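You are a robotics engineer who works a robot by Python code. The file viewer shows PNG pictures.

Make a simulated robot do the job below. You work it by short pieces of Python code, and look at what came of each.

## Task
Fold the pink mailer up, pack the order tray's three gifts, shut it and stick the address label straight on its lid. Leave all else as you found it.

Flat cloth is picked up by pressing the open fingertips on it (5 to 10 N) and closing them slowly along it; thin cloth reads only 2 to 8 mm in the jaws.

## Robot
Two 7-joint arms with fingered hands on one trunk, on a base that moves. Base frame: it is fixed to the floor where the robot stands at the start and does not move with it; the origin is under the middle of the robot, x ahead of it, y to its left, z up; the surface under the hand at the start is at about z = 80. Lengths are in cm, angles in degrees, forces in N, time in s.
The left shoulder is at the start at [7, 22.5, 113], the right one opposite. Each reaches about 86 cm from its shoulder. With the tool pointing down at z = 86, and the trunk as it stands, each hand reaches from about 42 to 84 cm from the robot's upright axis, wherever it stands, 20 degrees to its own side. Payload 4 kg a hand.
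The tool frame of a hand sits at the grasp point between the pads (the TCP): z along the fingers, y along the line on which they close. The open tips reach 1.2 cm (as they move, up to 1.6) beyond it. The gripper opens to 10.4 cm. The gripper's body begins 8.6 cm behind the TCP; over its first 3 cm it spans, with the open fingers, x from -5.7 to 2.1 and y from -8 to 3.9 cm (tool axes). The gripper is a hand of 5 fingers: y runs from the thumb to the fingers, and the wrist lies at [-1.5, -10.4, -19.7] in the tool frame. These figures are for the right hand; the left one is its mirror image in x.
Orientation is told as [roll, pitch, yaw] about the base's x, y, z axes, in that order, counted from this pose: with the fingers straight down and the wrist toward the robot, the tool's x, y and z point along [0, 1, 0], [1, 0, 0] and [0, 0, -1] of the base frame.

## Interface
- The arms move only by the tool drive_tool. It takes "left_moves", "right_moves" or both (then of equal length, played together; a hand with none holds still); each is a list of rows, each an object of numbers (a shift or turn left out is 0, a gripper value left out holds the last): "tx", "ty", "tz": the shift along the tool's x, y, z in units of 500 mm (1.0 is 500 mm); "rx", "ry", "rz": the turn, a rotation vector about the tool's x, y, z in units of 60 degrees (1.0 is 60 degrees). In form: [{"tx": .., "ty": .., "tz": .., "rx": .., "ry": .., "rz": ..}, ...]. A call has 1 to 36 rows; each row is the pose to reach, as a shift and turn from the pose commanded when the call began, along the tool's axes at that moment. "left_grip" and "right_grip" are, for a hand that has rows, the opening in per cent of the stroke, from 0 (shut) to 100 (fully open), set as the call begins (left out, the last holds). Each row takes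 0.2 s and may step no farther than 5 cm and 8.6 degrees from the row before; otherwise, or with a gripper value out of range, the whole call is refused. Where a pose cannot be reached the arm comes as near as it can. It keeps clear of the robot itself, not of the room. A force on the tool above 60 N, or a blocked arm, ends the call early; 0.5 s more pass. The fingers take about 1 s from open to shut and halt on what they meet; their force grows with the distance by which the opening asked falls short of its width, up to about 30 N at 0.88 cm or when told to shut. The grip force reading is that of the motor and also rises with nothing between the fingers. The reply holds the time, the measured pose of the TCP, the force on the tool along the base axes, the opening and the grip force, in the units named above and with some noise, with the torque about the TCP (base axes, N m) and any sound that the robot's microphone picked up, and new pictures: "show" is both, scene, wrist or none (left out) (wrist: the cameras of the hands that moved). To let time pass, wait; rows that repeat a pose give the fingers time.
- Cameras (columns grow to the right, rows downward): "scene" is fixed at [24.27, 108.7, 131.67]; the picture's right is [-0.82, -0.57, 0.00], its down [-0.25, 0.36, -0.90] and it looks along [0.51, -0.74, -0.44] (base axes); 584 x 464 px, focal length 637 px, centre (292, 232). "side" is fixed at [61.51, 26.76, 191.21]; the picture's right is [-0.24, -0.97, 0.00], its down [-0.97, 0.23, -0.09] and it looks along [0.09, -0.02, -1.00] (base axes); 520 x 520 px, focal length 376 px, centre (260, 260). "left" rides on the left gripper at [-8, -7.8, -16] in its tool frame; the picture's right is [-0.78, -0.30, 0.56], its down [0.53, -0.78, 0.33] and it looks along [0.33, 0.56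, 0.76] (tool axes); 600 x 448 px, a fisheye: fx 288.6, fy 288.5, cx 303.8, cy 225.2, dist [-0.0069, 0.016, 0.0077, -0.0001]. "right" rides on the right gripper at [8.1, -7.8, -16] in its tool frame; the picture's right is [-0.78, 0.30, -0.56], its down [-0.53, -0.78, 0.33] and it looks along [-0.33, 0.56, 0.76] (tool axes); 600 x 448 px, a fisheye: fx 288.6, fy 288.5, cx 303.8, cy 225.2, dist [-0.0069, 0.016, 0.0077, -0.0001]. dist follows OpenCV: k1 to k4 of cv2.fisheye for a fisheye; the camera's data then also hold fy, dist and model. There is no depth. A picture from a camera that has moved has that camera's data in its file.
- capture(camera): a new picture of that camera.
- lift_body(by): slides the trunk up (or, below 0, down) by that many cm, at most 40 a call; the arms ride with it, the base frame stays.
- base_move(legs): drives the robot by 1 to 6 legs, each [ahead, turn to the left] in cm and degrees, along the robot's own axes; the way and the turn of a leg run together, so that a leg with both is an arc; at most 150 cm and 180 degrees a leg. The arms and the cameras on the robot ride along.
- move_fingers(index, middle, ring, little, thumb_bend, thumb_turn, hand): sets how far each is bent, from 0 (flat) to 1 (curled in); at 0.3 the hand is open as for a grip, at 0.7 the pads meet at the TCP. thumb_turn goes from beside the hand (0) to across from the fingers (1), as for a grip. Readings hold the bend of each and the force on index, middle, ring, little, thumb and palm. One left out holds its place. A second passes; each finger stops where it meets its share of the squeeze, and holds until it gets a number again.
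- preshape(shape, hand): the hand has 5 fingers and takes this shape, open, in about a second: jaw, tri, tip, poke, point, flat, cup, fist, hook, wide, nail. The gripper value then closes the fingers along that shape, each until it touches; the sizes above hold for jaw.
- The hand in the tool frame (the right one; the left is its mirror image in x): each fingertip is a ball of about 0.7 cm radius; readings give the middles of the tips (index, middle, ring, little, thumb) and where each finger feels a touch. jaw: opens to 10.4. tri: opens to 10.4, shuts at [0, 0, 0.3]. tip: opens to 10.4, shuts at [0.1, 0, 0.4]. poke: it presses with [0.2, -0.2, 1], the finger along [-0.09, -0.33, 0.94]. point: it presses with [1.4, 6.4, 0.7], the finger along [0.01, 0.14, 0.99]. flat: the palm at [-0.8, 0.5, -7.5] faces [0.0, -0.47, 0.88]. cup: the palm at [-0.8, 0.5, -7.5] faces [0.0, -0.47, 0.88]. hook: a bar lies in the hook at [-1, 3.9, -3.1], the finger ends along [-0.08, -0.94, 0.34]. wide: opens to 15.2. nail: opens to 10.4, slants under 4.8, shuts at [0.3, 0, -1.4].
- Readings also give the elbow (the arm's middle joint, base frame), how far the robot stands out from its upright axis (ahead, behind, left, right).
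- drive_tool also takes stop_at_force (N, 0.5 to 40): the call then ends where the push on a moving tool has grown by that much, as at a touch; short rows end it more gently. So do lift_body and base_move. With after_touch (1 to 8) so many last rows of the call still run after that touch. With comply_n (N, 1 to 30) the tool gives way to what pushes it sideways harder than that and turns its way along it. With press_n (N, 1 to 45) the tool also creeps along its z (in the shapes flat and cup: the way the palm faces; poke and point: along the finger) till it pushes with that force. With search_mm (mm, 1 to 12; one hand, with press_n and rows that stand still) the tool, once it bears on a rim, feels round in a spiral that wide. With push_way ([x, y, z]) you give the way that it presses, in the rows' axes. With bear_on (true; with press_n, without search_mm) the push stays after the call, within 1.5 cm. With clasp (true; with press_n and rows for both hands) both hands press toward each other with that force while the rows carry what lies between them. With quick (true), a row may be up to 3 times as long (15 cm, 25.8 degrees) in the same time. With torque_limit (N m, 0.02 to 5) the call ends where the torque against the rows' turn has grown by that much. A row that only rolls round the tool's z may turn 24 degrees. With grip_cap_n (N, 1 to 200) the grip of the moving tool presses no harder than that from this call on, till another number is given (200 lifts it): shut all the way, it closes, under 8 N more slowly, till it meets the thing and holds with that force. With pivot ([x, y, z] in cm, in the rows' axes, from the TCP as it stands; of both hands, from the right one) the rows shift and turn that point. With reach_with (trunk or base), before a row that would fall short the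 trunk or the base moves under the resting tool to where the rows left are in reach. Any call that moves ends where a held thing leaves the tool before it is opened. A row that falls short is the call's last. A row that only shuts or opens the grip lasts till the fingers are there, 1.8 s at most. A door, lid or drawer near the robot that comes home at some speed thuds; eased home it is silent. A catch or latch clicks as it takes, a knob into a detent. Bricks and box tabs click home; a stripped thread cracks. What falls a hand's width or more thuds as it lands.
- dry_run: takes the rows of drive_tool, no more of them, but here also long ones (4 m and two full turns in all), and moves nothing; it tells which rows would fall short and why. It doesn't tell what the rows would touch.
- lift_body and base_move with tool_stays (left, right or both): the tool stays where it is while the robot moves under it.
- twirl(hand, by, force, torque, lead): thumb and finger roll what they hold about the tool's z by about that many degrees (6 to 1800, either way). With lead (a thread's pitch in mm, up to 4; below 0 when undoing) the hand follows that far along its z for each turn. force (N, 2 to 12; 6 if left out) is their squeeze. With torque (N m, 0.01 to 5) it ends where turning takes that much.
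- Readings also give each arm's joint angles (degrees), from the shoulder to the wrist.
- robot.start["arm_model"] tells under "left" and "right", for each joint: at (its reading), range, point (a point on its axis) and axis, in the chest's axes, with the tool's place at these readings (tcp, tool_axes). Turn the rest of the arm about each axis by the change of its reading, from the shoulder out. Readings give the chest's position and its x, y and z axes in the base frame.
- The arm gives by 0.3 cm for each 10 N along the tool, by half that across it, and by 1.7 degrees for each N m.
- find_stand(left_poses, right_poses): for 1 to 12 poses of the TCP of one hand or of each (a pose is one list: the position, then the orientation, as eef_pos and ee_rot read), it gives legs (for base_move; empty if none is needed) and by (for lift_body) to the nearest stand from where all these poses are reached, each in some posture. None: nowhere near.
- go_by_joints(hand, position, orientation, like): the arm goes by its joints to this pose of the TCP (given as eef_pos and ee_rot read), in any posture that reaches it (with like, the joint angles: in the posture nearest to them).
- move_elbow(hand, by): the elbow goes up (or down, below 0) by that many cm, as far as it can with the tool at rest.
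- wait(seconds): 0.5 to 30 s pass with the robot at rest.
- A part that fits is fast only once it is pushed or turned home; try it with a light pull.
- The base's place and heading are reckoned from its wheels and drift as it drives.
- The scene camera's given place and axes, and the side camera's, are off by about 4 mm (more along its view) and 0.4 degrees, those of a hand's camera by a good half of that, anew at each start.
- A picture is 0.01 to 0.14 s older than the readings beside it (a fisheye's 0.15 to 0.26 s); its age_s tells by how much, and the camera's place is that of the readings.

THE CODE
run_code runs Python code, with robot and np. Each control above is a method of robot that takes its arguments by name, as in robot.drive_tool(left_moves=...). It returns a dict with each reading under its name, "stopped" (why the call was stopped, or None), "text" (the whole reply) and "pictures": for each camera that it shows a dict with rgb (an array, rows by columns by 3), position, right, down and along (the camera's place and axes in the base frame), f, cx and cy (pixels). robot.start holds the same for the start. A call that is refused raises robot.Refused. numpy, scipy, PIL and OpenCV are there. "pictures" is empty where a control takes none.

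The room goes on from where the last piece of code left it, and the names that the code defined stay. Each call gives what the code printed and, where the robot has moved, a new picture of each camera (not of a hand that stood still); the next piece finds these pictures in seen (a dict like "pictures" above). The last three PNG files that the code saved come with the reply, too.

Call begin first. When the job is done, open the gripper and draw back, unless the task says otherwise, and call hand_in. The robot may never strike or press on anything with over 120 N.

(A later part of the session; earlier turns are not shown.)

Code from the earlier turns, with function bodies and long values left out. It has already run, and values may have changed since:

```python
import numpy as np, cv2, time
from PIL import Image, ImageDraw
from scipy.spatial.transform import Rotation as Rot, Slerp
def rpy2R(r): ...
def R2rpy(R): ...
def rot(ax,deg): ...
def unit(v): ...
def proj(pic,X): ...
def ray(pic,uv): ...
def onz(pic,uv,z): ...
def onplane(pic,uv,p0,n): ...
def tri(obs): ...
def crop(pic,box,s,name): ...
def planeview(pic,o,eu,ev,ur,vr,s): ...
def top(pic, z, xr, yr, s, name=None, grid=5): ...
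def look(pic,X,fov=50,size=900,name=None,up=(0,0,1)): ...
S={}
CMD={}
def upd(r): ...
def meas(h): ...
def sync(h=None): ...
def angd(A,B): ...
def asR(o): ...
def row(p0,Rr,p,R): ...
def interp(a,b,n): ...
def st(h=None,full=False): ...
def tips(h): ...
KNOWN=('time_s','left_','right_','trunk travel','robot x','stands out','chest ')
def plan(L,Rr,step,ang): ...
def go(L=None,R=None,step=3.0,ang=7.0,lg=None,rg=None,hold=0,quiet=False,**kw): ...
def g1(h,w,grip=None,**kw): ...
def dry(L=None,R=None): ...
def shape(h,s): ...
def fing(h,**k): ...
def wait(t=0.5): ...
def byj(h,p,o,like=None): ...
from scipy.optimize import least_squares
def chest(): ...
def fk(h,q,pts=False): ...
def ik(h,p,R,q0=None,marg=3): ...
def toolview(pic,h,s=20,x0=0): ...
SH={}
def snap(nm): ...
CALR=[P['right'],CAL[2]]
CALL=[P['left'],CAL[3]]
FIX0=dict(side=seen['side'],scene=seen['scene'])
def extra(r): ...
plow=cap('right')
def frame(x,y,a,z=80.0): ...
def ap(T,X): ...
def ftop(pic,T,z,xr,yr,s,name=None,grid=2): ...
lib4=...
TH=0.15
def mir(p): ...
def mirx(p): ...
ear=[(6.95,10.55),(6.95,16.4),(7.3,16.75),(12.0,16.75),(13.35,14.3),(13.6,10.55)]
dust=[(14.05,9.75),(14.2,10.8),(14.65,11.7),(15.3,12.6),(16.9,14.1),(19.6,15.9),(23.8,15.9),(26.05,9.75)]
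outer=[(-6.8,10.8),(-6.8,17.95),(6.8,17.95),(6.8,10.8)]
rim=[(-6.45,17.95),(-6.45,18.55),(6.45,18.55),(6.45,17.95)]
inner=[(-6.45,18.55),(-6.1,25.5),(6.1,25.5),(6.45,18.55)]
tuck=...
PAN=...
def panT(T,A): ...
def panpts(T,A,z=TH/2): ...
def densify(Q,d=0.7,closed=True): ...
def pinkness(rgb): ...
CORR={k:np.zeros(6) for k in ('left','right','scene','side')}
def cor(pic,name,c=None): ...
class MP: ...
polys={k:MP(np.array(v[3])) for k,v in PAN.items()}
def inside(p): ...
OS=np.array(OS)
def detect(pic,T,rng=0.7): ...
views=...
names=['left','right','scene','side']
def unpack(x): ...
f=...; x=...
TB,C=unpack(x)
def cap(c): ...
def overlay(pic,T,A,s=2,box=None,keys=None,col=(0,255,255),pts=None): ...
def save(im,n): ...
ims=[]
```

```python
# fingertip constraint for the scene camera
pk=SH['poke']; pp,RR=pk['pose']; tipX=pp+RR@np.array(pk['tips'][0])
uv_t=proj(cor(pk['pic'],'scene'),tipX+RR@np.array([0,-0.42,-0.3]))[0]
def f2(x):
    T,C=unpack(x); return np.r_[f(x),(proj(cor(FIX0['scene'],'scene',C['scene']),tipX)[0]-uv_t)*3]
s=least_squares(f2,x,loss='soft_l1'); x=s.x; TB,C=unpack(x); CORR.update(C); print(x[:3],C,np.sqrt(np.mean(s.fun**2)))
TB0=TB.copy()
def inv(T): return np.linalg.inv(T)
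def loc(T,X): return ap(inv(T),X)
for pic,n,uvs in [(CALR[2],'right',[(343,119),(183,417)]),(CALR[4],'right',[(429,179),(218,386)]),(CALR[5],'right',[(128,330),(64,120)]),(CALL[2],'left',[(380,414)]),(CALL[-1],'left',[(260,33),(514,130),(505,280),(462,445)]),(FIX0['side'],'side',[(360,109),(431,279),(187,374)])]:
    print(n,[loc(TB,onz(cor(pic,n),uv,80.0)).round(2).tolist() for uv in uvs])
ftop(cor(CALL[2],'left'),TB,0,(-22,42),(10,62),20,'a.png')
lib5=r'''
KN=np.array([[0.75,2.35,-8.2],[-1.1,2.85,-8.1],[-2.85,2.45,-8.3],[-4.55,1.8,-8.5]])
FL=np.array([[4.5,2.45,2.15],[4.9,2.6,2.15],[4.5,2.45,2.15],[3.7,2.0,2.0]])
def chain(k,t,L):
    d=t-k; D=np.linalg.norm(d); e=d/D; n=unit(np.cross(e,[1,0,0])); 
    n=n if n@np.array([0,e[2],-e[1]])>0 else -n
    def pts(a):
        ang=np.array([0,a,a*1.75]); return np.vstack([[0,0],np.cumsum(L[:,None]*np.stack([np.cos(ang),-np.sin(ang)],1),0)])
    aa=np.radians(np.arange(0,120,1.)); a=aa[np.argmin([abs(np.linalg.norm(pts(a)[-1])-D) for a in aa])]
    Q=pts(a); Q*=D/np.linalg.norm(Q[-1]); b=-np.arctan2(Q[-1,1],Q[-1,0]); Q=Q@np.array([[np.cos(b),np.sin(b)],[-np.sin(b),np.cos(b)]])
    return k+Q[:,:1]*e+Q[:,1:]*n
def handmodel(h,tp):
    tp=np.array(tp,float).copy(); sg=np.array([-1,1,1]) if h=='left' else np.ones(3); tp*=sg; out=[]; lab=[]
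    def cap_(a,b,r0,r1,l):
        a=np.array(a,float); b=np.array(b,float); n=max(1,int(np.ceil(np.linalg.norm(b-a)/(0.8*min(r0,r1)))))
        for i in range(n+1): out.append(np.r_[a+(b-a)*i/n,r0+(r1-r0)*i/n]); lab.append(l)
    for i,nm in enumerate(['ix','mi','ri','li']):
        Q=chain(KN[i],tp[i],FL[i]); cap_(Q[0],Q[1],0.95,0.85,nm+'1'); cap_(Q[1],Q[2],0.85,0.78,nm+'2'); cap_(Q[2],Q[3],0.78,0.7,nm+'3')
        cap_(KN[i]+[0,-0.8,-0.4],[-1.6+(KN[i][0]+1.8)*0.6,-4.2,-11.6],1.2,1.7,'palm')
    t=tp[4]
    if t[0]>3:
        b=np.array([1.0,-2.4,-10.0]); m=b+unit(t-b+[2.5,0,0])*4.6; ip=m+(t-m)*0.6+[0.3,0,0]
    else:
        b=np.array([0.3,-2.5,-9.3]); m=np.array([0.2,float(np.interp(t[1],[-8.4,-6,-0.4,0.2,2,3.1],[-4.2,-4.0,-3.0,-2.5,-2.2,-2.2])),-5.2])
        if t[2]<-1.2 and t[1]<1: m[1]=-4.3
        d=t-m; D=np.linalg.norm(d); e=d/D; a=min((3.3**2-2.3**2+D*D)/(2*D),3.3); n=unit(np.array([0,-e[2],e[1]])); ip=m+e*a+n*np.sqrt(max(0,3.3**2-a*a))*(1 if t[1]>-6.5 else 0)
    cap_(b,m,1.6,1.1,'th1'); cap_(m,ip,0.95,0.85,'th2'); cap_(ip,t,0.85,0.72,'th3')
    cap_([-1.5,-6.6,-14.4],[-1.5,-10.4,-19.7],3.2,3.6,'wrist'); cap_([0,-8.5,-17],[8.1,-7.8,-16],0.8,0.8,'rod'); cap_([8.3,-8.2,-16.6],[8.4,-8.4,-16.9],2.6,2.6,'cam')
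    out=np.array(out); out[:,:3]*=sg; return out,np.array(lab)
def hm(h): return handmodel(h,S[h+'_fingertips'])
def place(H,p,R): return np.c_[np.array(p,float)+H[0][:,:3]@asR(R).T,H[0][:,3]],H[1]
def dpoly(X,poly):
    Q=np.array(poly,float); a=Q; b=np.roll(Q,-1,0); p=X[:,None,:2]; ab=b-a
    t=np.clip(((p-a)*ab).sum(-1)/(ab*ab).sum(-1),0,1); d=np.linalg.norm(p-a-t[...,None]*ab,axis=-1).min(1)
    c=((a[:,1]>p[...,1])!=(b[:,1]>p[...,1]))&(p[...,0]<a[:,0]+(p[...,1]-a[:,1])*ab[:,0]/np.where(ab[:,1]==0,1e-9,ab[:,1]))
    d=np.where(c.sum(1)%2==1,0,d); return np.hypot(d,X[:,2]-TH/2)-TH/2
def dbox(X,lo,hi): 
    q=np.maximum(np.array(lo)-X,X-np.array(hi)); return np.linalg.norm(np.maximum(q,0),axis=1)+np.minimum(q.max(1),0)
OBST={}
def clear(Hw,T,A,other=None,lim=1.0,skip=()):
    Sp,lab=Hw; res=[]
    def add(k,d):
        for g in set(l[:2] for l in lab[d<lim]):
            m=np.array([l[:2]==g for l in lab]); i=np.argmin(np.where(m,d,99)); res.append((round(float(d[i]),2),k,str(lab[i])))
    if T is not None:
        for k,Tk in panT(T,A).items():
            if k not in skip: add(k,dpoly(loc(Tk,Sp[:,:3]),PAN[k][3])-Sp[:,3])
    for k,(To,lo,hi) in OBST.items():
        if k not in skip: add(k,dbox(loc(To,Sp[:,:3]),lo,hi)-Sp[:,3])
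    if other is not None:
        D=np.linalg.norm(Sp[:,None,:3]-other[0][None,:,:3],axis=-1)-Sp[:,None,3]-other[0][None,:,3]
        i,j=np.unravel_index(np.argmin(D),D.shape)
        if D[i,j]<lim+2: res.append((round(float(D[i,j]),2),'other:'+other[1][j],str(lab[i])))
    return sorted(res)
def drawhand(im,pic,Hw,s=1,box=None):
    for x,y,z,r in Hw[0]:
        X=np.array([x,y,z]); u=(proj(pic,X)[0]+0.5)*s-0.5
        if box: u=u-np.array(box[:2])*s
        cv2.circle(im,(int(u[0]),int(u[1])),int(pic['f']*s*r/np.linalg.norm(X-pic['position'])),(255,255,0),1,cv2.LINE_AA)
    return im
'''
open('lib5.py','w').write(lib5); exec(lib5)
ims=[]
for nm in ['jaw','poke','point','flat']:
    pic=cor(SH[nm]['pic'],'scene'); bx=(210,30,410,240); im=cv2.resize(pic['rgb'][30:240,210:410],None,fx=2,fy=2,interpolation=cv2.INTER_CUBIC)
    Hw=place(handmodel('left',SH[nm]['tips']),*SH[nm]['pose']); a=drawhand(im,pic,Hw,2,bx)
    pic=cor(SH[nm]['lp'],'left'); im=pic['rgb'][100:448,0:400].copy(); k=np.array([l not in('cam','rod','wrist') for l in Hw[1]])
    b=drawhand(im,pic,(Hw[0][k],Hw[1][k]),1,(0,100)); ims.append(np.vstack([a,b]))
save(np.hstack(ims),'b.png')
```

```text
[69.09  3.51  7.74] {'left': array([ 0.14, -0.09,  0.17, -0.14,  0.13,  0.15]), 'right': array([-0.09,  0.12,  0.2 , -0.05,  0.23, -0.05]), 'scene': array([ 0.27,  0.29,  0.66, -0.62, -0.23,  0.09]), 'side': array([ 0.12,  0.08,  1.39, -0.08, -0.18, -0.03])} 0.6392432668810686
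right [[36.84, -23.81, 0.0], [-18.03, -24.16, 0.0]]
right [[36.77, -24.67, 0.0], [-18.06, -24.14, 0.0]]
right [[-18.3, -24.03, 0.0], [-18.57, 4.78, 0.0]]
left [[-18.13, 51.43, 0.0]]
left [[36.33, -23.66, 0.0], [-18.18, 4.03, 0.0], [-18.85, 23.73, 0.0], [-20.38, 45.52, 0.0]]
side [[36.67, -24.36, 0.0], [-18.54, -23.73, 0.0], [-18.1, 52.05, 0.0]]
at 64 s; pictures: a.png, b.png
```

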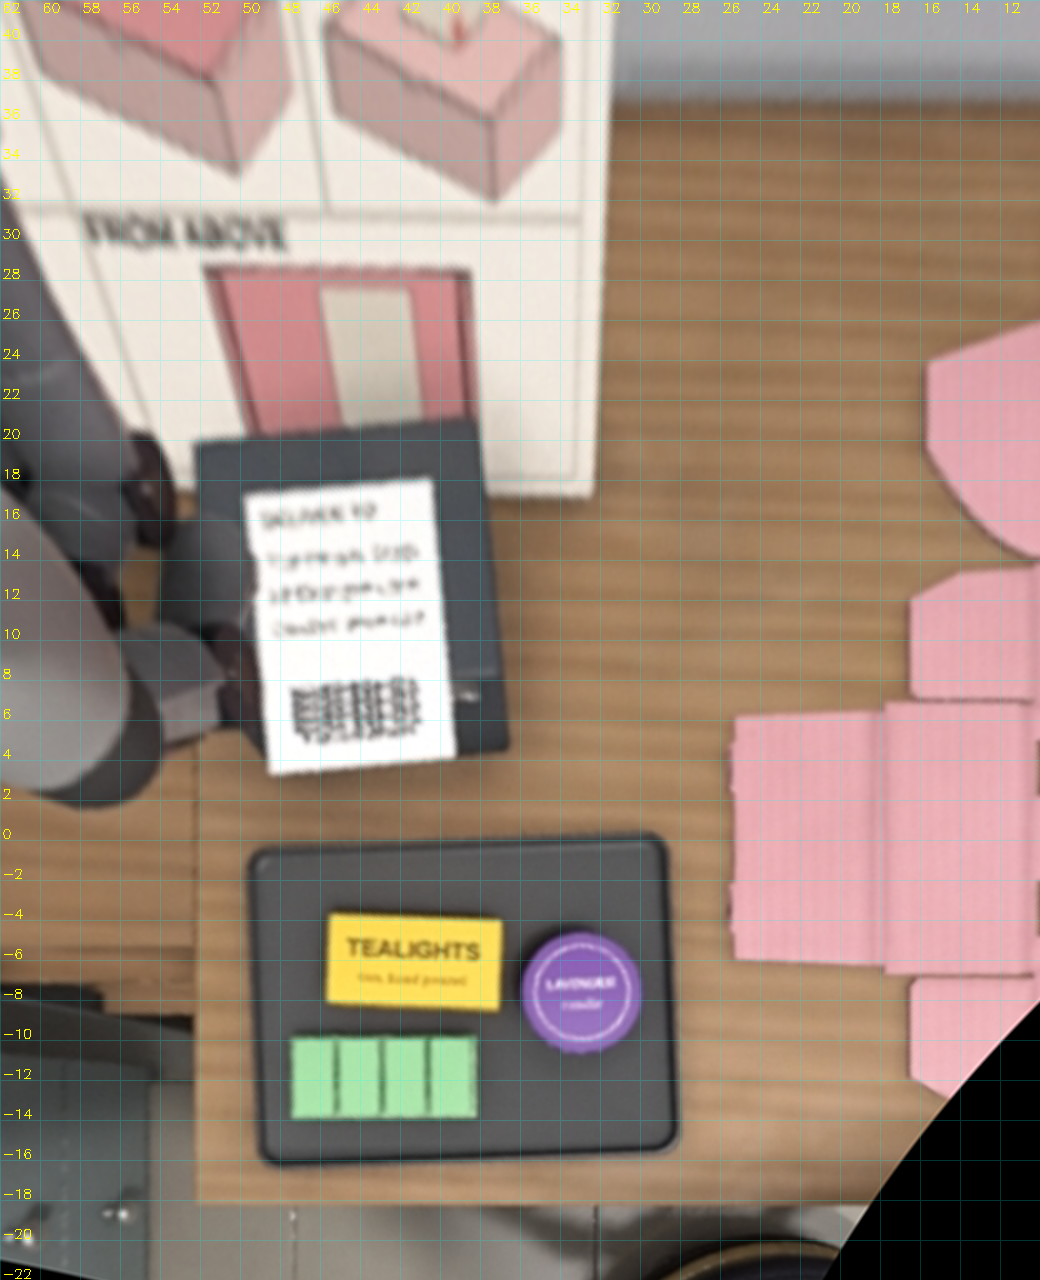

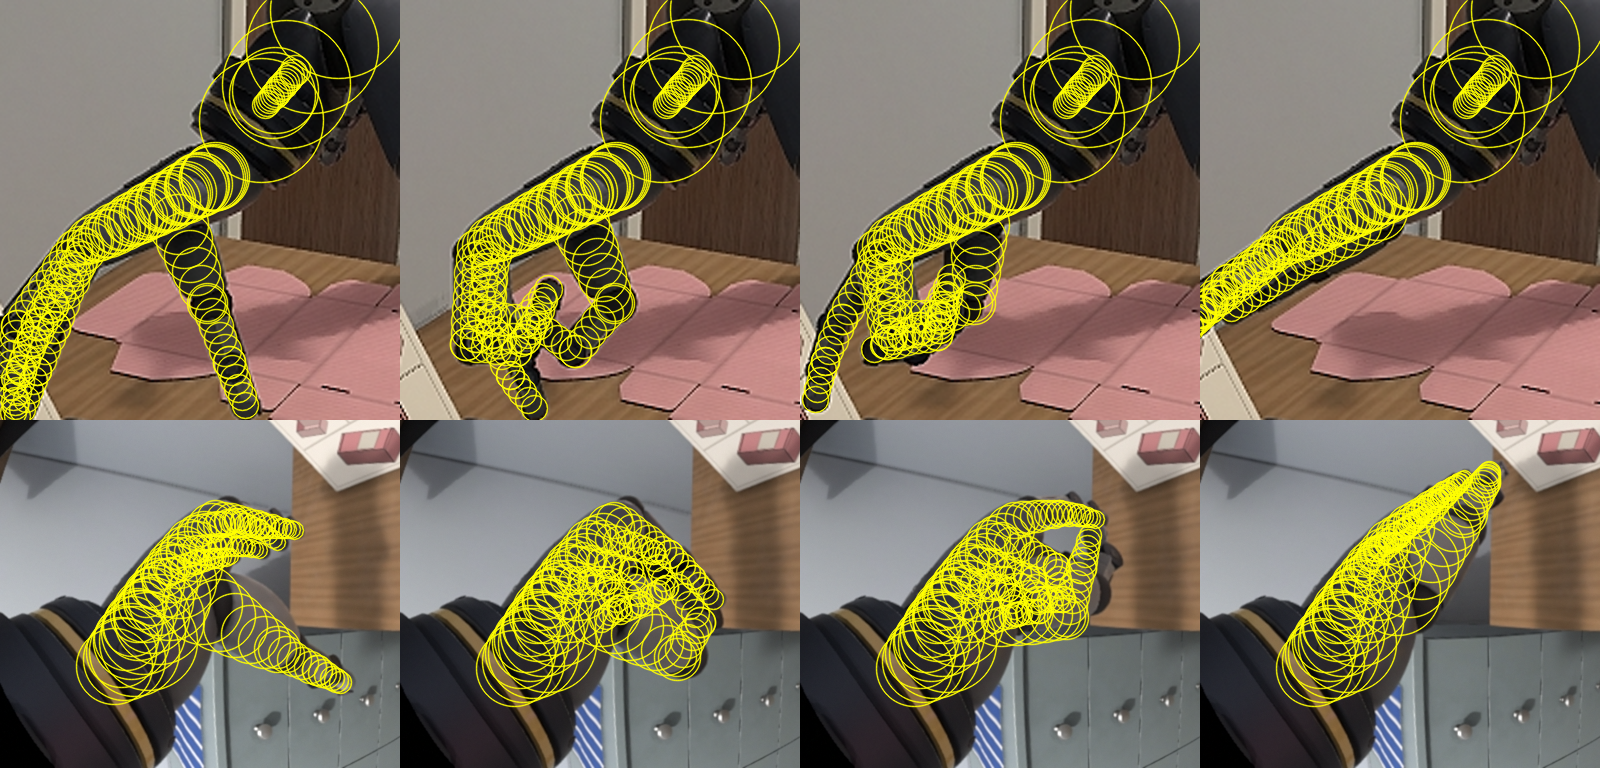

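```python
W=TB0.copy()
OBST.update(table=(W,[-18.2,-24,-3],[36.8,52.3,0]),wall=(W,[37,-200,-80],[60,200,120]),tray=(W,[-16.3,28.4,0],[0.5,49.9,1.6]),gifts=(W,[-13.8,30.5,0],[-4,47.5,4]),printer=(W,[1.5,36.5,0],[18,49.5,9]),board=(W,[17,32.5,0],[37,76,28]),leg=(W,[-17,-23,-80],[-12,-18,-3]))
def O(T,yaw=0,pitch=0,roll=0): # roll about the hand's forward line, pitch about its side line, then yaw, in frame T
    return T[:3,:3]@rpy2R([roll,pitch,yaw])
def at(T,X,R,tip): return (ap(T,X)-R@np.array(tip,float),R)
def sub(T,x,y,a=0): return T@frame(x,y,a,0)
def chk(h,poses,q0=None):
    q=q0
    for p,R in poses:
        q,e,ea=ik(h,p,R,q); _,_,J=fk(h,q,True); print('  ',h[0],loc(W,p).round(1),q.round().astype(int),round(e,2),round(ea,1),'elb',loc(W,J[3]).round(),'wr',loc(W,J[5]).round())
    return q
T1=sub(W,-10.0,-15.5)
print('robot in W',loc(W,S['chest position']))
for yw in (-45,-70,-90):
    R=O(W,yw); print(yw); chk('left',[at(W,[4,0,1.2],R,[0,0,0]),at(T1,[4,0,1.2],R,[0,0,0])])
mt=np.array([-1.05,10.55,-1.78])
for yw,pt in ((0,-40),(30,-40),(45,-40),(45,-30),(60,-30)):
    R=O(W,yw,pt); print(yw,pt); chk('right',[at(T1,[-11.5,-2,-1.2],R,mt),at(T1,[-7.5,-2,5.5],R,mt),at(T1,[-3.5,-2,5.5],R,mt)])
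```

```text
robot in W [-57.93   5.16  33.66]
-45
   l [4.  0.  1.2] [ 64  13 -72  73  55 -57  13] 0.0 0.0 elb [-21.  33.  20.] wr [-2.  8. 21.]
   l [ -6.  -15.5   1.2] [ 62  -5 -77  75  39 -64  34] 0.0 0.0 elb [-22.  22.  19.] wr [-12.  -7.  21.]
-70
   l [4.  0.  1.2] [ 66  11 -69  62  78 -58 -28] 0.0 0.0 elb [-21.  32.  21.] wr [ 2. 10. 21.]
   l [ -6.  -15.5   1.2] [ 64  -4 -76  68  61 -57  -2] 0.0 0.0 elb [-21.  23.  20.] wr [-8. -5. 21.]
-90
   l [4.  0.  1.2] [ 67   4 -64  47  88 -69 -58] 0.0 0.0 elb [-20.  28.  22.] wr [ 5. 10. 21.]
   l [ -6.  -15.5   1.2] [ 64  -8 -71  57  77 -62 -34] 0.0 0.0 elb [-21.  21.  20.] wr [-4. -5. 21.]
0 -40
   r [-28.4 -16.5  -9.3] [  19   57 -109  122  -71  -91  119] 0.0 0.0 elb [-45. -44.  15.] wr [-49. -18.  -1.]
   r [-24.4 -16.5  -2.6] [  26   64 -106  134  -64  -87  111] 0.0 0.0 elb [-44. -46.  19.] wr [-45. -18.   6.]
   r [-20.4 -16.5  -2.6] [  31   63 -102  132  -58  -83  111] 0.0 0.0 elb [-43. -46.  19.] wr [-41. -18.   6.]
30 -40
   r [-28.  -20.1  -9.3] [  36   75 -120  115  -97  -61  144] 0.0 0.0 elb [-46. -49.  25.] wr [-45. -32.  -1.]
   r [-24.  -20.1  -2.6] [  43   85 -114  126  -93  -48  143] 0.0 0.0 elb [-49. -50.  30.] wr [-41. -32.   6.]
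   r [-20.  -20.1  -2.6] [  46   82 -111  123  -89  -43  145] 0.0 0.0 elb [-47. -50.  29.] wr [-37. -32.   6.]
45 -40
   r [-27.1 -21.7  -9.3] [ 13  80 -86 107  53  46 -10] 0.0 0.0 elb [-49. -50.  26.] wr [-41. -37.  -1.]
   r [-23.1 -21.7  -2.6] [ 18  88 -81 116  54  38  -4] 0.0 0.0 elb [-50. -50.  31.] wr [-37. -37.   6.]
   r [-19.1 -21.7  -2.6] [ 23  84 -78 112  51  34   3] 0.0 0.0 elb [-49. -50.  29.] wr [-33. -37.   6.]
45 -30
   r [-28.1 -22.6  -8. ] [ 24  87 -94 116  59  34 -14] 0.0 0.0 elb [-50. -50.  30.] wr [-40. -37.   4.]
   r [-24.1 -22.6  -1.3] [ 29  94 -86 124  55  24  -2] 0.0 0.0 elb [-51. -50.  34.] wr [-36. -37.  11.]
   r [-20.1 -22.6  -1.3] [ 32  90 -83 120  49  20   8] 0.0 0.0 elb [-50. -50.  32.] wr [-32. -37.  11.]
60 -30
   r [-26.5 -24.1  -8. ] [ 31  86 -93 106  21  36  22] 0.0 0.0 elb [-49. -50.  30.] wr [-35. -41.   4.]
   r [-22.5 -24.1  -1.3] [ 37  91 -85 112   9  33  42] 0.0 0.0 elb [-50. -50.  33.] wr [-31. -41.  11.]
   r [-18.5 -24.1  -1.3] [ 41  87 -84 107   2  32  51] 0.0 0.0 elb [-48. -50.  31.] wr [-27. -41.  11.]
at 64 s; pictures: none, as the robot has not moved
```

```python
go(R=(ap(W,[-22,-42,14]),O(W,20,-10)))
shape('left','jaw')
RL=O(W,-60,-1.2)
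go(L=[(ap(W,[4,4,12]),RL),(ap(W,[5,0,3.0]),RL)],lg=100)
print(clear(place(hm('left'),*meas('left')),W,{},lim=2.5))
go(L=(ap(W,[5,0,0.8]),RL),step=0.25,stop_at_force=2)
go(L=(None,None),hold=4,press_n=7)
st('left',True)
```

```text
R p [ 52.87 -41.27  94.02] rpy [  0.2 -10.5  27.3] F [0.3 0.5 0.4] w 0.01 ff [0.1, 0.1, 0.1, 0.0, 0.0, 0.0] j [ 71 119 -84 121 117 -32 -34]
L p [74.12  4.36 82.93] rpy [  0.1  -1.1 -52. ] F [1.2 0.1 0.2] w 9.7 ff [0.1, 0.0, 0.0, 0.1, 0.1, 0.0] j [ 66  12 -70  66  71 -56 -13]
[(1.72, 'base', 'th3'), (1.79, 'back', 'mi3'), (1.87, 'back', 'ix3'), (1.87, 'table', 'th3'), (1.94, 'table', 'mi3'), (1.99, 'base', 'ix3'), (2.02, 'table', 'ix3'), (2.21, 'back', 'ri3'), (2.36, 'table', 'ri3')]
   >> stopped in row 9 (left hand): the force on the tool changed by as much as was asked; the commanded pose now lies on the row's line, as far along as the tool got | left_touch: [-, [0.68, 6.15, 1.05], -, -, [-0.03, -5.99, 0.95]]
   !! off left 0.63 0.3
L p [74.22  4.38 81.37] rpy [  0.1  -1.2 -52. ] F [ 0.1 -0.7  1.1] w 9.71 ff [0.0, 0.4, 0.0, 0.0, 0.4, 0.0] j [ 65  12 -70  64  70 -54 -14]
   >> left_touch: [-, [0.89, 6.18, 1.18], -, -, [-0.24, -6.07, 0.87]]
L p [74.22  4.24 81.27] rpy [  0.2  -1.8 -51.9] F [-0.4  2.9  7.3] w 9.4 ff [0.0, 4.7, 0.0, 0.0, 3.0, 0.1] j [ 65  12 -70  64  70 -54 -14]
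L p [74.22  4.24 81.27] rpy [  0.2  -1.8 -51.9] F [-0.4  2.9  7.3] w 9.4 ff [0.0, 4.7, 0.0, 0.0, 3.0, 0.1] j [ 65  12 -70  64  70 -54 -14]
  tips [[77.32, -0.75, 81.13], [78.79, 0.23, 81.07], [80.2, 1.2, 81.48], [81.18, 2.47, 83.37], [70.61, 8.76, 80.93]] bend [0.31, 0.3, 0.3, 0.3, 0.36, 0.97] T [-0.05, -0.1, 0.04] elbow [43.65, 32.74, 100.94]
at 74 s; pictures: scene, right, left, side
```

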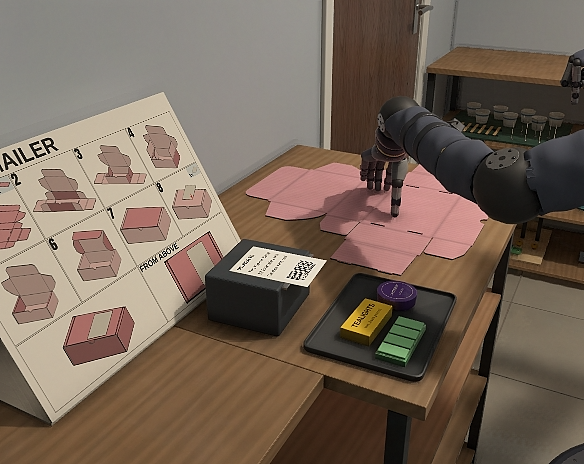

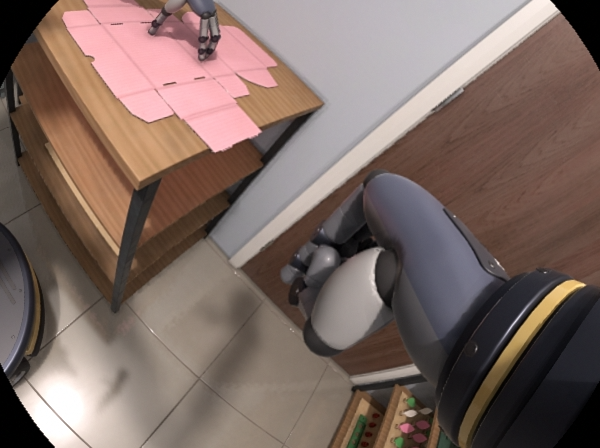

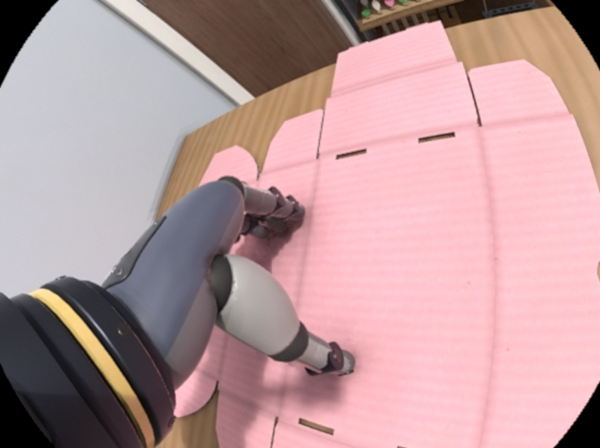

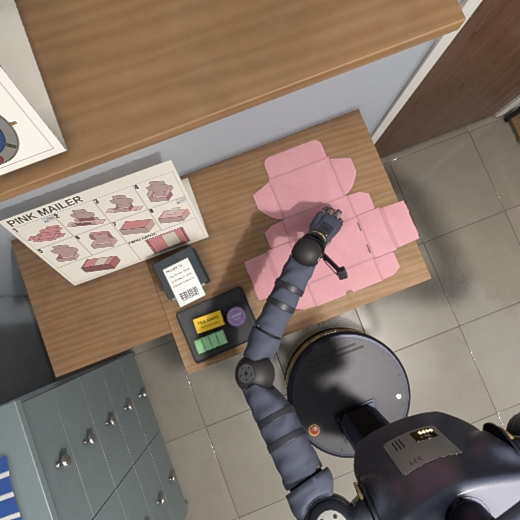

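```python
def cmdest(h):
    p,R=meas(h); F=np.array(S[h+'_force'],float)
    if np.linalg.norm(F)<2: return p,R
    Ft=R.T@F; return p-R@(Ft*np.array([0.015,0.015,0.03])),R
def go(L=None,R=None,step=3.0,ang=7.0,lg=None,rg=None,hold=0,quiet=False,**kw):
    out=plan(L,R,step,ang)
    for h in out: out[h]+= [out[h][-1]]*hold
    n=len(next(iter(out.values()))); r=None
    for i in range(0,n,36):
        a=dict(kw)
        for h in out: a[h+'_moves']=[row(*CMD[h],*q) for q in out[h][i:i+36]]
        if i==0:
            if lg is not None: a['left_grip']=lg
            if rg is not None: a['right_grip']=rg
        r=upd(robot.drive_tool(**a)); extra(r); bad=False
        for h in out:
            tgt=out[h][min(i+35,n-1)]; m=cmdest(h); e=np.linalg.norm(m[0]-tgt[0]); ea=angd(m[1],tgt[1])
            if r['stopped'] or 'press_n' in kw or 'comply_n' in kw or e>0.5 or ea>2:
                CMD[h]=m
                if not ('press_n' in kw or 'comply_n' in kw or r['stopped']): print('   !! off',h,round(e,2),round(ea,1)); bad=(e>1.0 or ea>4)
            else: CMD[h]=interp(tgt,m,2)[0]
        if r['stopped'] or bad: break
    if not quiet:
        for h in out: st(h)
    return r
def dW(x=0,y=0,z=0): return W[:3,:3]@np.array([x,y,z],float)
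CMD['left']=cmdest('left')
go(L=(CMD['left'][0]+dW(-10,-15.3),None),step=0.8,press_n=6,hold=2)
def fitflat(T,pics,rngs=(1.5,0.8,0.6),ok=None):
    x=np.array([T[0,3],T[1,3],np.degrees(np.arctan2(T[1,0],T[0,0]))])
    for rng in rngs:
        obs=[detect(c,frame(*x),rng) for c in pics]
        if ok: obs=[o[[ok(a[0],a[1]) for a in o]] if len(o) else o for o in obs]
        def f(x):
            T=frame(*x); r=[]
            for pc,o in zip(pics,obs):
                if len(o)==0: continue
                X=np.c_[o[:,:2],np.full(len(o),TH)]; tt=np.c_[-o[:,3],o[:,2],np.zeros(len(o))]
                u=proj(pc,ap(T,X)); t=proj(pc,ap(T,X+tt*0.1))-u; t/=np.linalg.norm(t,axis=1)[:,None]; d=o[:,4:6]-u
                r.append(d[:,0]*t[:,1]-d[:,1]*t[:,0])
            return np.concatenate(r)
        s=least_squares(f,x,loss='soft_l1'); x=s.x
    T=frame(*x); M=inv(W)@T; print('fit in W',M[:2,3].round(2),round(x[2]-7.74,2),[len(o) for o in obs],np.sqrt(np.mean(s.fun**2)).round(2)); return T
def grab(): return {c:cap(c) for c in ('scene','side','left','right')}
G=grab(); TB=fitflat(sub(W,-10,-15.3),list(G.values()))
```

```text
>> left_touch: [-, [0.95, 6.21, 1.19], -, -, [-0.35, -6.24, 0.83]]
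L p [ 66.35 -12.05  81.28] rpy [  0.1  -1.5 -51.8] F [1.5 1.3 6.6] w 9.22 ff [0.0, 2.7, 0.0, 0.1, 3.5, 0.1] j [ 62  -4 -75  70  52 -57  11]
fit in W [-18.85 -17.14] -36.93 [1, 1, 0, 0] 0.01
at 82 s; pictures: scene, left, side
```

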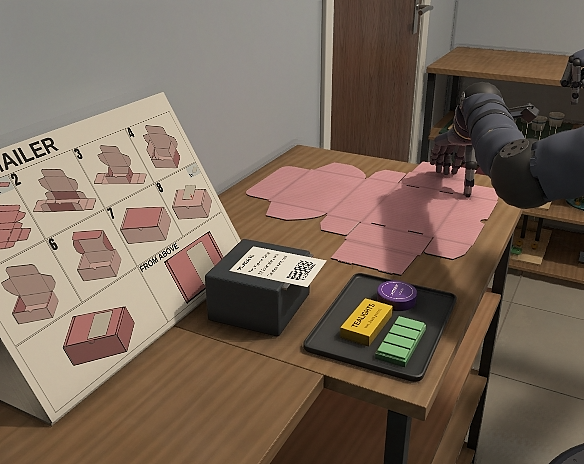

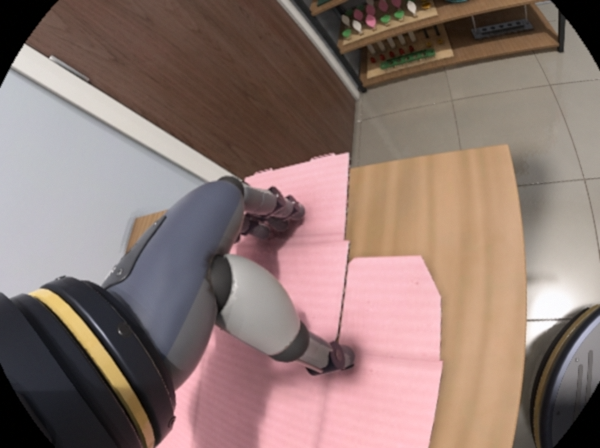

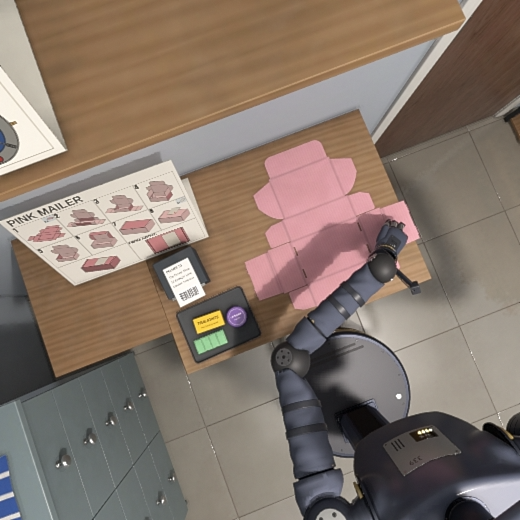

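```python
go(L=(CMD['left'][0]+dW(0,0,4),None))
shape('left','wide'); fing('left',index=0.0,middle=0.04,ring=0.0,little=0.0,thumb_bend=0,thumb_turn=1)
print(S['left_fingertips'])
ft=np.array(S['left_fingertips']); pit=np.degrees(np.arctan2(ft[1,2]-ft[4,2],ft[1,1]-ft[4,1])); print(pit)
RL=O(W,-60,-pit)
go(L=[(ap(W,[6,3,4]),RL),(ap(W,[6,3,0.8]),RL)])
print(clear(place(hm('left'),*meas('left')),W,{},lim=2.0))
go(L=(ap(W,[6,3,-1.2]),RL),step=0.25,stop_at_force=2)
go(L=(None,None),hold=4,press_n=6)
go(L=(CMD['left'][0]+dW(-2,-3),None),step=0.6,press_n=6,hold=2)
G=grab(); TB=fitflat(sub(W,-1.5,-2.5),list(G.values()))
```

```text
L p [ 66.26 -12.07  84.94] rpy [  0.3  -1.2 -51.9] F [ 0.   1.2 -0.5] w 9.71 ff [0.1, 0.1, 0.0, 0.1, 0.0, 0.0] j [ 70  -2 -80  73  58 -57  16]
[[-1.19, 9.8, -2.57], [1.03, 9.16, -0.9], [3.19, 9.67, -2.26], [5.46, 7.66, -3.87], [-0.23, -7.56, -0.54]]
-1.2334506048278504
L p [74.65  7.16 80.8 ] rpy [ -0.3   1.4 -52.7] F [0.3 0.  1.6] w 15.8 ff [0.1, 0.0, 0.0, 0.1, 0.0, 0.0] j [ 68  13 -73  61  77 -55 -19]
[(0.72, 'base', 'th3'), (0.87, 'table', 'th3'), (1.05, 'back', 'mi3'), (1.2, 'table', 'mi3'), (1.34, 'ol', 'th3'), (1.82, 'lid', 'mi3')]
   >> stopped in row 5 (left hand): the force on the tool changed by as much as was asked; the commanded pose now lies on the row's line, as far along as the tool got | left_touch: [-, -, -, -, [-0.14, -7.73, 0.04]]
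L p [74.83  7.01 80.2 ] rpy [ -0.2   1.4 -52.7] F [-0.8  0.8  0.4] w 15.93 ff [0.0, 0.1, 0.1, 0.0, 1.5, 0.0] j [ 67  13 -73  61  76 -54 -19]
   >> left_touch: [-, -, -, -, [0.2, -7.89, -0.16]]
L p [74.6   7.14 79.83] rpy [  0.    1.8 -52.2] F [-1.3 -0.2  4.5] w 16.1 ff [0.0, 0.1, 0.1, 0.1, 4.6, 0.0] j [ 67  13 -74  60  76 -54 -18]
   >> left_touch: [-, -, -, -, [2.31, -7.38, -0.41]]
L p [73.1   3.81 79.64] rpy [  0.1   1.9 -52.3] F [-1.6 -0.2  2.7] w 15.91 ff [0.1, 0.0, 0.0, 0.1, 3.8, 0.1] j [ 66  11 -75  64  72 -54 -12]
fit in W [-0.18 -1.08] -0.08 [76, 122, 63, 55] 0.48
at 95 s; pictures: scene, left, side
```

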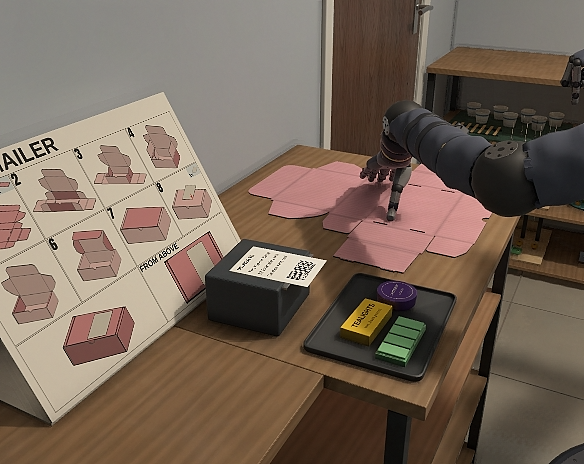

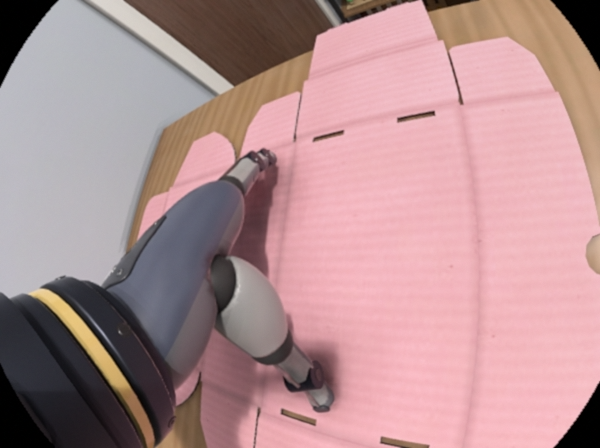

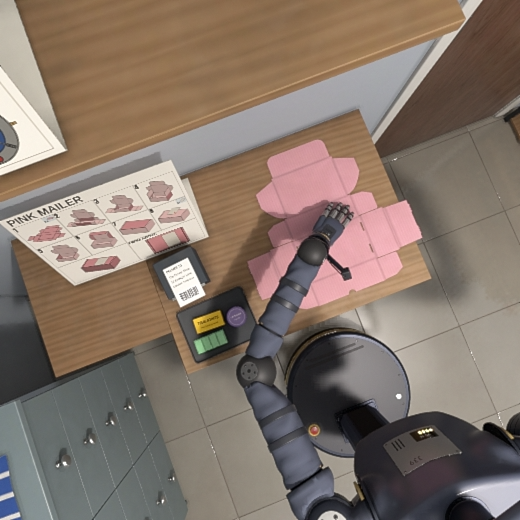

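```python
go(L=(CMD['left'][0]+dW(0,0,5),None))
shape('left','flat'); shape('right','flat')
for h in ('left','right'): print(S[h+'_fingertips'],S[h+'_bend'])
FLAT={h:np.array(S[h+'_fingertips']) for h in ('left','right')}
RL=O(W,-40,-10); RR=O(W,25,-10)
pl=at(TB,[6,9,2.5],RL,FLAT['left'][1]); pr=at(TB,[6,-4,2.5],RR,FLAT['right'][1])
Hl=place(hm('left'),*pl); Hr=place(hm('right'),*pr); print(clear(Hl,TB,{},Hr,lim=3.5)); print(clear(Hr,TB,{},lim=3.5))
chk('left',[pl,(pl[0]+dW(-10,-14),RL)]); chk('right',[pr,(pr[0]+dW(-10,-14),RR)])
go(L=[(pl[0]+dW(0,0,4),RL),pl],R=[(pr[0]+dW(0,-3,8),RR),pr])
print(loc(W,tips('left')),loc(W,tips('right')))
```

```text
L p [73.16  4.09 84.52] rpy [  0.    1.4 -52.5] F [0.5 0.  0.2] w 15.95 ff [0.0, 0.0, 0.1, 0.0, 0.0, 0.0] j [ 70  12 -73  68  73 -58 -10]
[[-1.29, 9.63, -2.41], [1.07, 10.65, -2.02], [3.18, 9.74, -2.41], [5.34, 7.3, -3.34], [-4.17, 5.62, -4.67]] [0.0, 0.0, 0.0, 0.03, 0.32, 0.0]
[[0.87, 9.36, -2.18], [-1.11, 9.86, -1.2], [-3.21, 8.93, -1.61], [-5.3, 6.51, -2.68], [4.5, 5.38, -4.62]] [0.01, 0.06, 0.08, 0.17, 0.34, 0.16]
[(1.65, 'base', 'mi3'), (1.75, 'back', 'mi3'), (1.8, 'table', 'mi3'), (1.86, 'base', 'ix3'), (1.88, 'ol', 'ri3'), (1.9, 'ebl', 'ri3'), (1.91, 'base', 'ri3'), (1.96, 'back', 'ri3'), (2.01, 'table', 'ix3'), (2.03, 'table', 'ri3'), (2.25, 'ol', 'mi3'), (2.26, 'ebl', 'mi3'), (2.37, 'ol', 'li3'), (2.5, 'ebl', 'li3'), (2.52, 'table', 'li3'), (3.06, 'ol', 'ix3'), (3.24, 'back', 'ix3'), (3.37, 'base', 'th3')]
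[(1.65, 'base', 'mi3'), (1.75, 'back', 'mi3'), (1.8, 'table', 'mi3'), (1.89, 'base', 'ri3'), (1.98, 'back', 'ri3'), (2.04, 'table', 'ri3'), (2.53, 'base', 'ix3'), (2.53, 'base', 'li3'), (2.68, 'table', 'ix3'), (2.68, 'table', 'li3'), (2.85, 'orr', 'li3'), (3.16, 'back', 'ix3'), (3.16, 'back', 'li3'), (3.49, 'ebr', 'li3')]
   l [-2.6 13.6 -1.3] [ 44  41 -61 103  43 -48  18] 0.0 0.0 elb [-32.  47.  16.] wr [-12.  24.  16.]
   l [-12.6  -0.4  -1.3] [ 37  23 -66 114  17 -66  36] 0.0 0.0 elb [-32.  38.   9.] wr [-22.  10.  16.]
   r [-3.3 -8.1 -0.4] [ 100   39 -144  107  161   28  -49] 1.83 9.1 elb [-25. -37.  37.] wr [-15. -19.  14.]
   r [-13.3 -22.1  -0.4] [  99   74 -144  123  161   24  -78] 1.76 5.7 elb [-41. -49.  34.] wr [-26. -30.  14.]
L p [64.63 16.57 78.58] rpy [ -0.3 -10.1 -32.2] F [ 1.1 -0.2  1.1] w 9.61 ff [0.0, 0.1, 0.0, 0.0, 0.0, 0.0] j [ 51  43 -71 103  43 -43  24]
R p [67.06 -4.94 79.7 ] rpy [ -0.1 -10.4  32.2] F [-0.1  0.3  0.1] w 0.01 ff [0.1, 0.0, 0.0, 0.0, 0.0, 0.1] j [ 52  48 -74 110  29 -50  48]
[[ 3.47  6.75  2.65]
 [ 5.8   7.87  2.43]
 [ 6.42 10.11  2.64]
 [ 6.11 13.55  3.23]
 [-1.71  7.34  4.18]] [[  4.38  -3.45   3.42]
 [  6.44  -4.92   3.6 ]
 [  6.52  -7.37   3.83]
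 [  5.25 -10.31   4.55]
 [ -0.6   -2.53   5.36]]
at 101 s; pictures: scene, right, left, side
```

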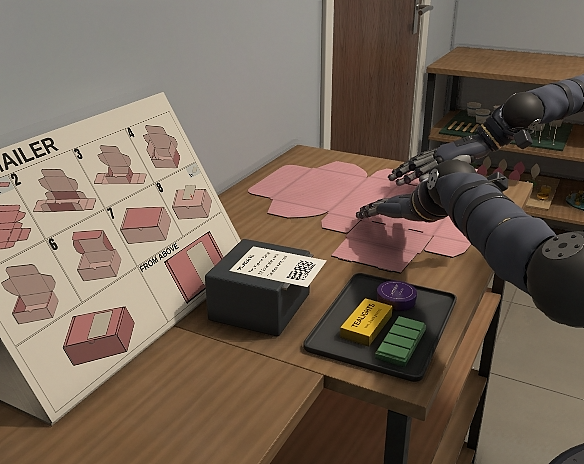

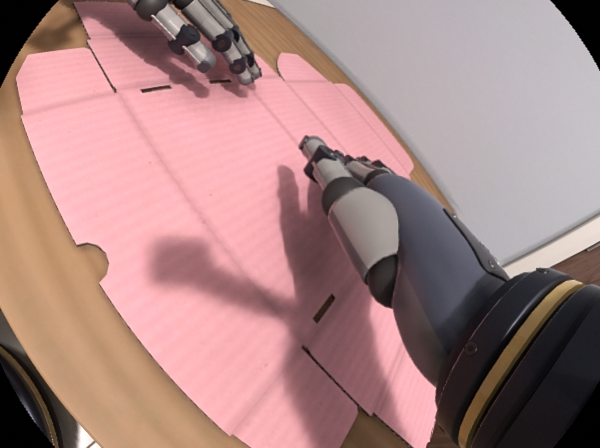

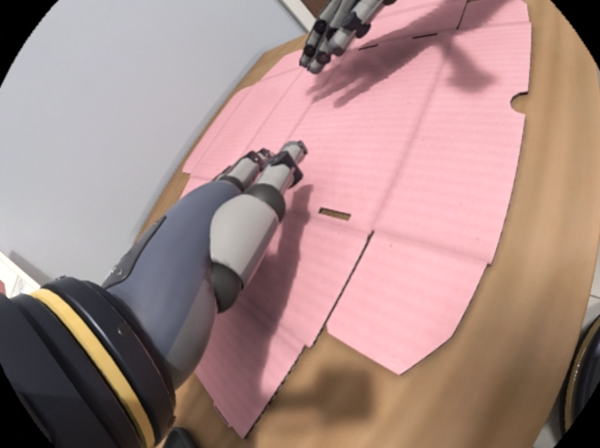

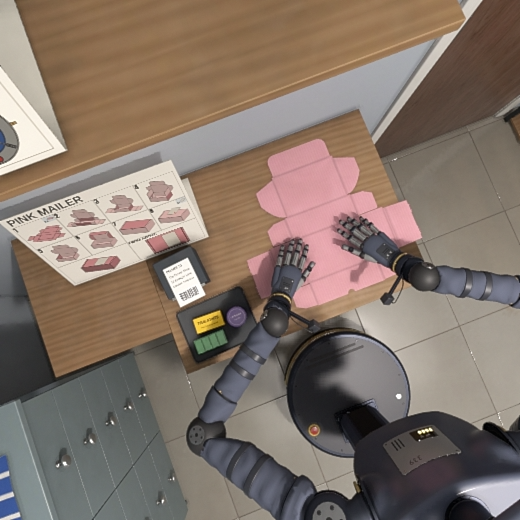

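```python
def shape(h,s,w=0.8):
    r=upd(robot.preshape(shape=s,hand=h)); extra(r)
    if w: r=upd(robot.wait(seconds=w))
    return r
def fing(h,w=0.6,**k):
    r=upd(robot.move_fingers(hand=h,**k))
    if w: r=upd(robot.wait(seconds=w))
    extra(r); return r
def down(h): return [float(v) for v in CMD[h][1].T@np.array([0,0,-1.])]
def touch(h,zmin,F=2,**k):
    tz=tips(h)[:,2].min()-0.7-80
    if tz>zmin+1.3: g1(h,(CMD[h][0]-[0,0,tz-zmin-0.9],None),quiet=True); tz=zmin+0.9
    return g1(h,(CMD[h][0]-[0,0,tz-zmin+0.7],None),step=0.25,stop_at_force=F,**k)
FLAT={h:np.array(S[h+'_fingertips']) for h in ('left','right')}
touch('left',0.15); touch('right',0.15)
go(L=(None,None),R=(None,None),hold=4,press_n=4,push_way=down('left'))
d=dW(-3.3,-4.8)
go(L=(CMD['left'][0]+d,None),R=(CMD['right'][0]+d,None),step=0.6,press_n=4,push_way=down('left'),hold=2)
G=grab(); TB=fitflat(sub(W,-3.3,-5.6),list(G.values()))
```

```text
>> stopped in row 7 (left hand): the force on the tool changed by as much as was asked; the commanded pose now lies on the row's line, as far along as the tool got | left_touch: [-, [1.12, 10.61, -1.43], -, -, -]
L p [64.63 16.74 76.89] rpy [ -0.2 -10.6 -32.2] F [0.3 0.4 1.8] w 9.61 ff [0.1, 1.6, 0.0, 0.0, 0.1, 0.1] j [ 49  42 -71 102  42 -40  24]
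   >> left_touch: [-, [1.09, 10.45, -1.53], -, -, -]
   >> stopped in row 7 (right hand): the force on the tool changed by as much as was asked; the commanded pose now lies on the row's line, as far along as the tool got | left_touch: [-, [1.1, 10.53, -1.29], -, -, -] | right_touch: [-, [-1.12, 10.54, -1.27], -, -, -]
R p [67.03 -5.09 76.97] rpy [  0.  -10.8  32.2] F [-0.2  0.   0.4] w 0.01 ff [0.0, 0.4, 0.0, 0.0, 0.0, 0.0] j [ 49  47 -74 108  25 -46  49]
   >> left_touch: [-, [1.04, 10.6, -1.53], -, -, -] | right_touch: [-, [-1.11, 10.72, -1.61], -, -, -]
L p [64.64 16.73 76.8 ] rpy [  0.  -11.3 -32.2] F [-1.6  0.   2.9] w 9.61 ff [0.0, 2.7, 0.1, 0.0, 0.1, 0.0] j [ 48  42 -71 102  41 -40  24]
R p [67.12 -5.03 76.77] rpy [ -0.1 -10.9  32.2] F [-0.6 -0.5  2.4] w 9.6 ff [0.0, 2.3, 0.3, 0.0, 0.1, 0.1] j [ 49  47 -74 107  25 -46  49]
   >> left_touch: [-, [0.91, 10.56, -1.65], -, -, -] | right_touch: [-, [-1.02, 10.55, -1.58], -, -, -]
L p [62.18 11.52 76.63] rpy [ -0.1 -11.3 -32. ] F [1.5 0.7 4.2] w 9.61 ff [0.1, 3.4, 0.3, 0.0, 0.0, 0.0] j [ 44  37 -70 106  30 -47  32]
R p [ 64.54 -10.14  76.75] rpy [ -0.2 -11.2  32.5] F [1.3 1.3 5.9] w 0.0 ff [0.0, 4.7, 0.0, 0.0, 0.0, 0.1] j [ 45  57 -73 114  24 -42  50]
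fit in W [-2.18 -4.94] 0.13 [0, 4, 0, 0] 0.1
at 111 s; pictures: scene, right, left, side
```

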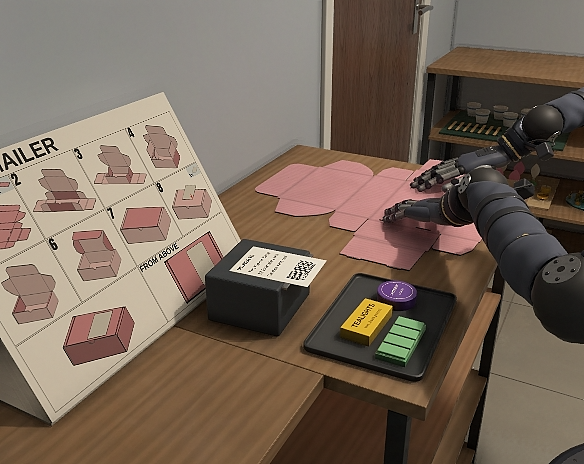

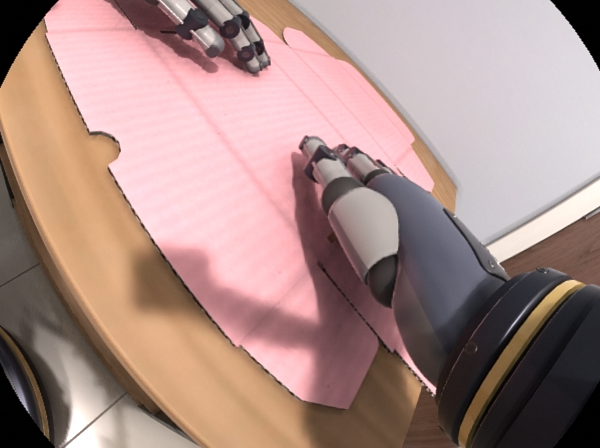

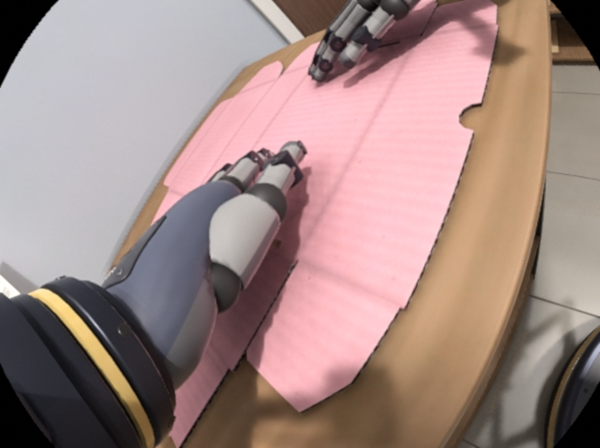

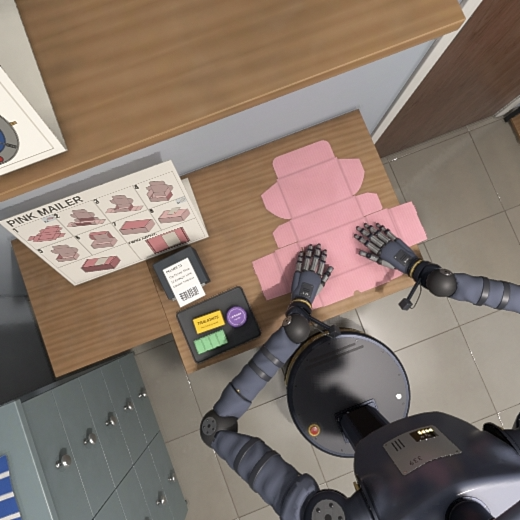

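```python
def fitsearch(T,pics,rx=3,ry=3,ra=4,ok=None):
    pk=[pinkness(c['rgb']) for c in pics]; best=None
    Xi=np.c_[OS[:,:2]-OS[:,2:]*0.5,np.full(len(OS),TH)]; Xo=np.c_[OS[:,:2]+OS[:,2:]*0.5,np.full(len(OS),TH)]
    for dx in np.arange(-rx,rx+.1,0.6):
        for dy in np.arange(-ry,ry+.1,0.6):
            for da in np.arange(-ra,ra+.1,2):
                T2=sub(T,dx,dy,da); sc=0
                for c,m in zip(pics,pk):
                    a=proj(c,ap(T2,Xi)).astype(np.float32); b=proj(c,ap(T2,Xo)).astype(np.float32)
                    va=cv2.remap(m,a[None,:,0].copy(),a[None,:,1].copy(),1)[0]; vb=cv2.remap(m,b[None,:,0].copy(),b[None,:,1].copy(),1)[0]
                    sc+=((va>0.06)&(vb<0.04)).sum()
                if best is None or sc>best[0]: best=(sc,T2)
    return fitflat(best[1],pics,(1.0,0.7,0.6),ok)
TB=fitsearch(sub(W,-1.5,-3.5),list(G.values()))
go(L=(None,None),R=(None,None),hold=4,press_n=9,push_way=down('left'))
d=dW(-7,0)
go(L=(CMD['left'][0]+d,None),R=(CMD['right'][0]+d,None),step=0.4,press_n=9,push_way=down('left'),hold=2)
G=grab(); TB=fitsearch(sub(TB,-4,0),list(G.values()),rx=4.2,ry=1.8)
```

```text
fit in W [-0.86 -2.15] -0.64 [71, 133, 46, 20] 0.86
   >> left_touch: [[-1.18, 9.49, -1.9], [1.12, 10.6, -1.64], -, -, -] | right_touch: [-, [-1.15, 10.52, -1.5], -, -, -]
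L p [62.25 11.55 76.41] rpy [  0.  -12.5 -32. ] F [-0.1  1.7  8.2] w 9.61 ff [0.3, 7.4, 0.0, 0.0, 0.0, 0.1] j [ 43  37 -69 106  29 -45  33]
R p [ 64.54 -10.08  76.63] rpy [ -0.3 -11.8  32.6] F [0.6 1.5 7.5] w 0.0 ff [0.1, 6.8, 0.3, 0.0, 0.0, 0.1] j [ 44  57 -73 113  23 -41  50]
   >> left_touch: [-, [1.12, 10.54, -1.46], -, -, -] | right_touch: [-, [-1.03, 10.53, -1.5], -, -, -]
L p [55.43 10.58 76.43] rpy [  0.1 -12.5 -32. ] F [2.9 0.6 8.6] w 0.0 ff [0.0, 8.6, 0.2, 0.0, 0.1, 0.1] j [ 35  41 -68 119  19 -51  39]
R p [ 57.73 -11.15  76.73] rpy [ -0.3 -12.1  32.2] F [4.1 0.  8.4] w 0.0 ff [0.1, 9.0, 0.0, 0.0, 0.0, 0.1] j [ 35  63 -71 126  12 -45  58]
fit in W [-3.24 -2.01] -1.57 [85, 141, 46, 33] 0.49
at 116 s; pictures: scene, right, left, side
```

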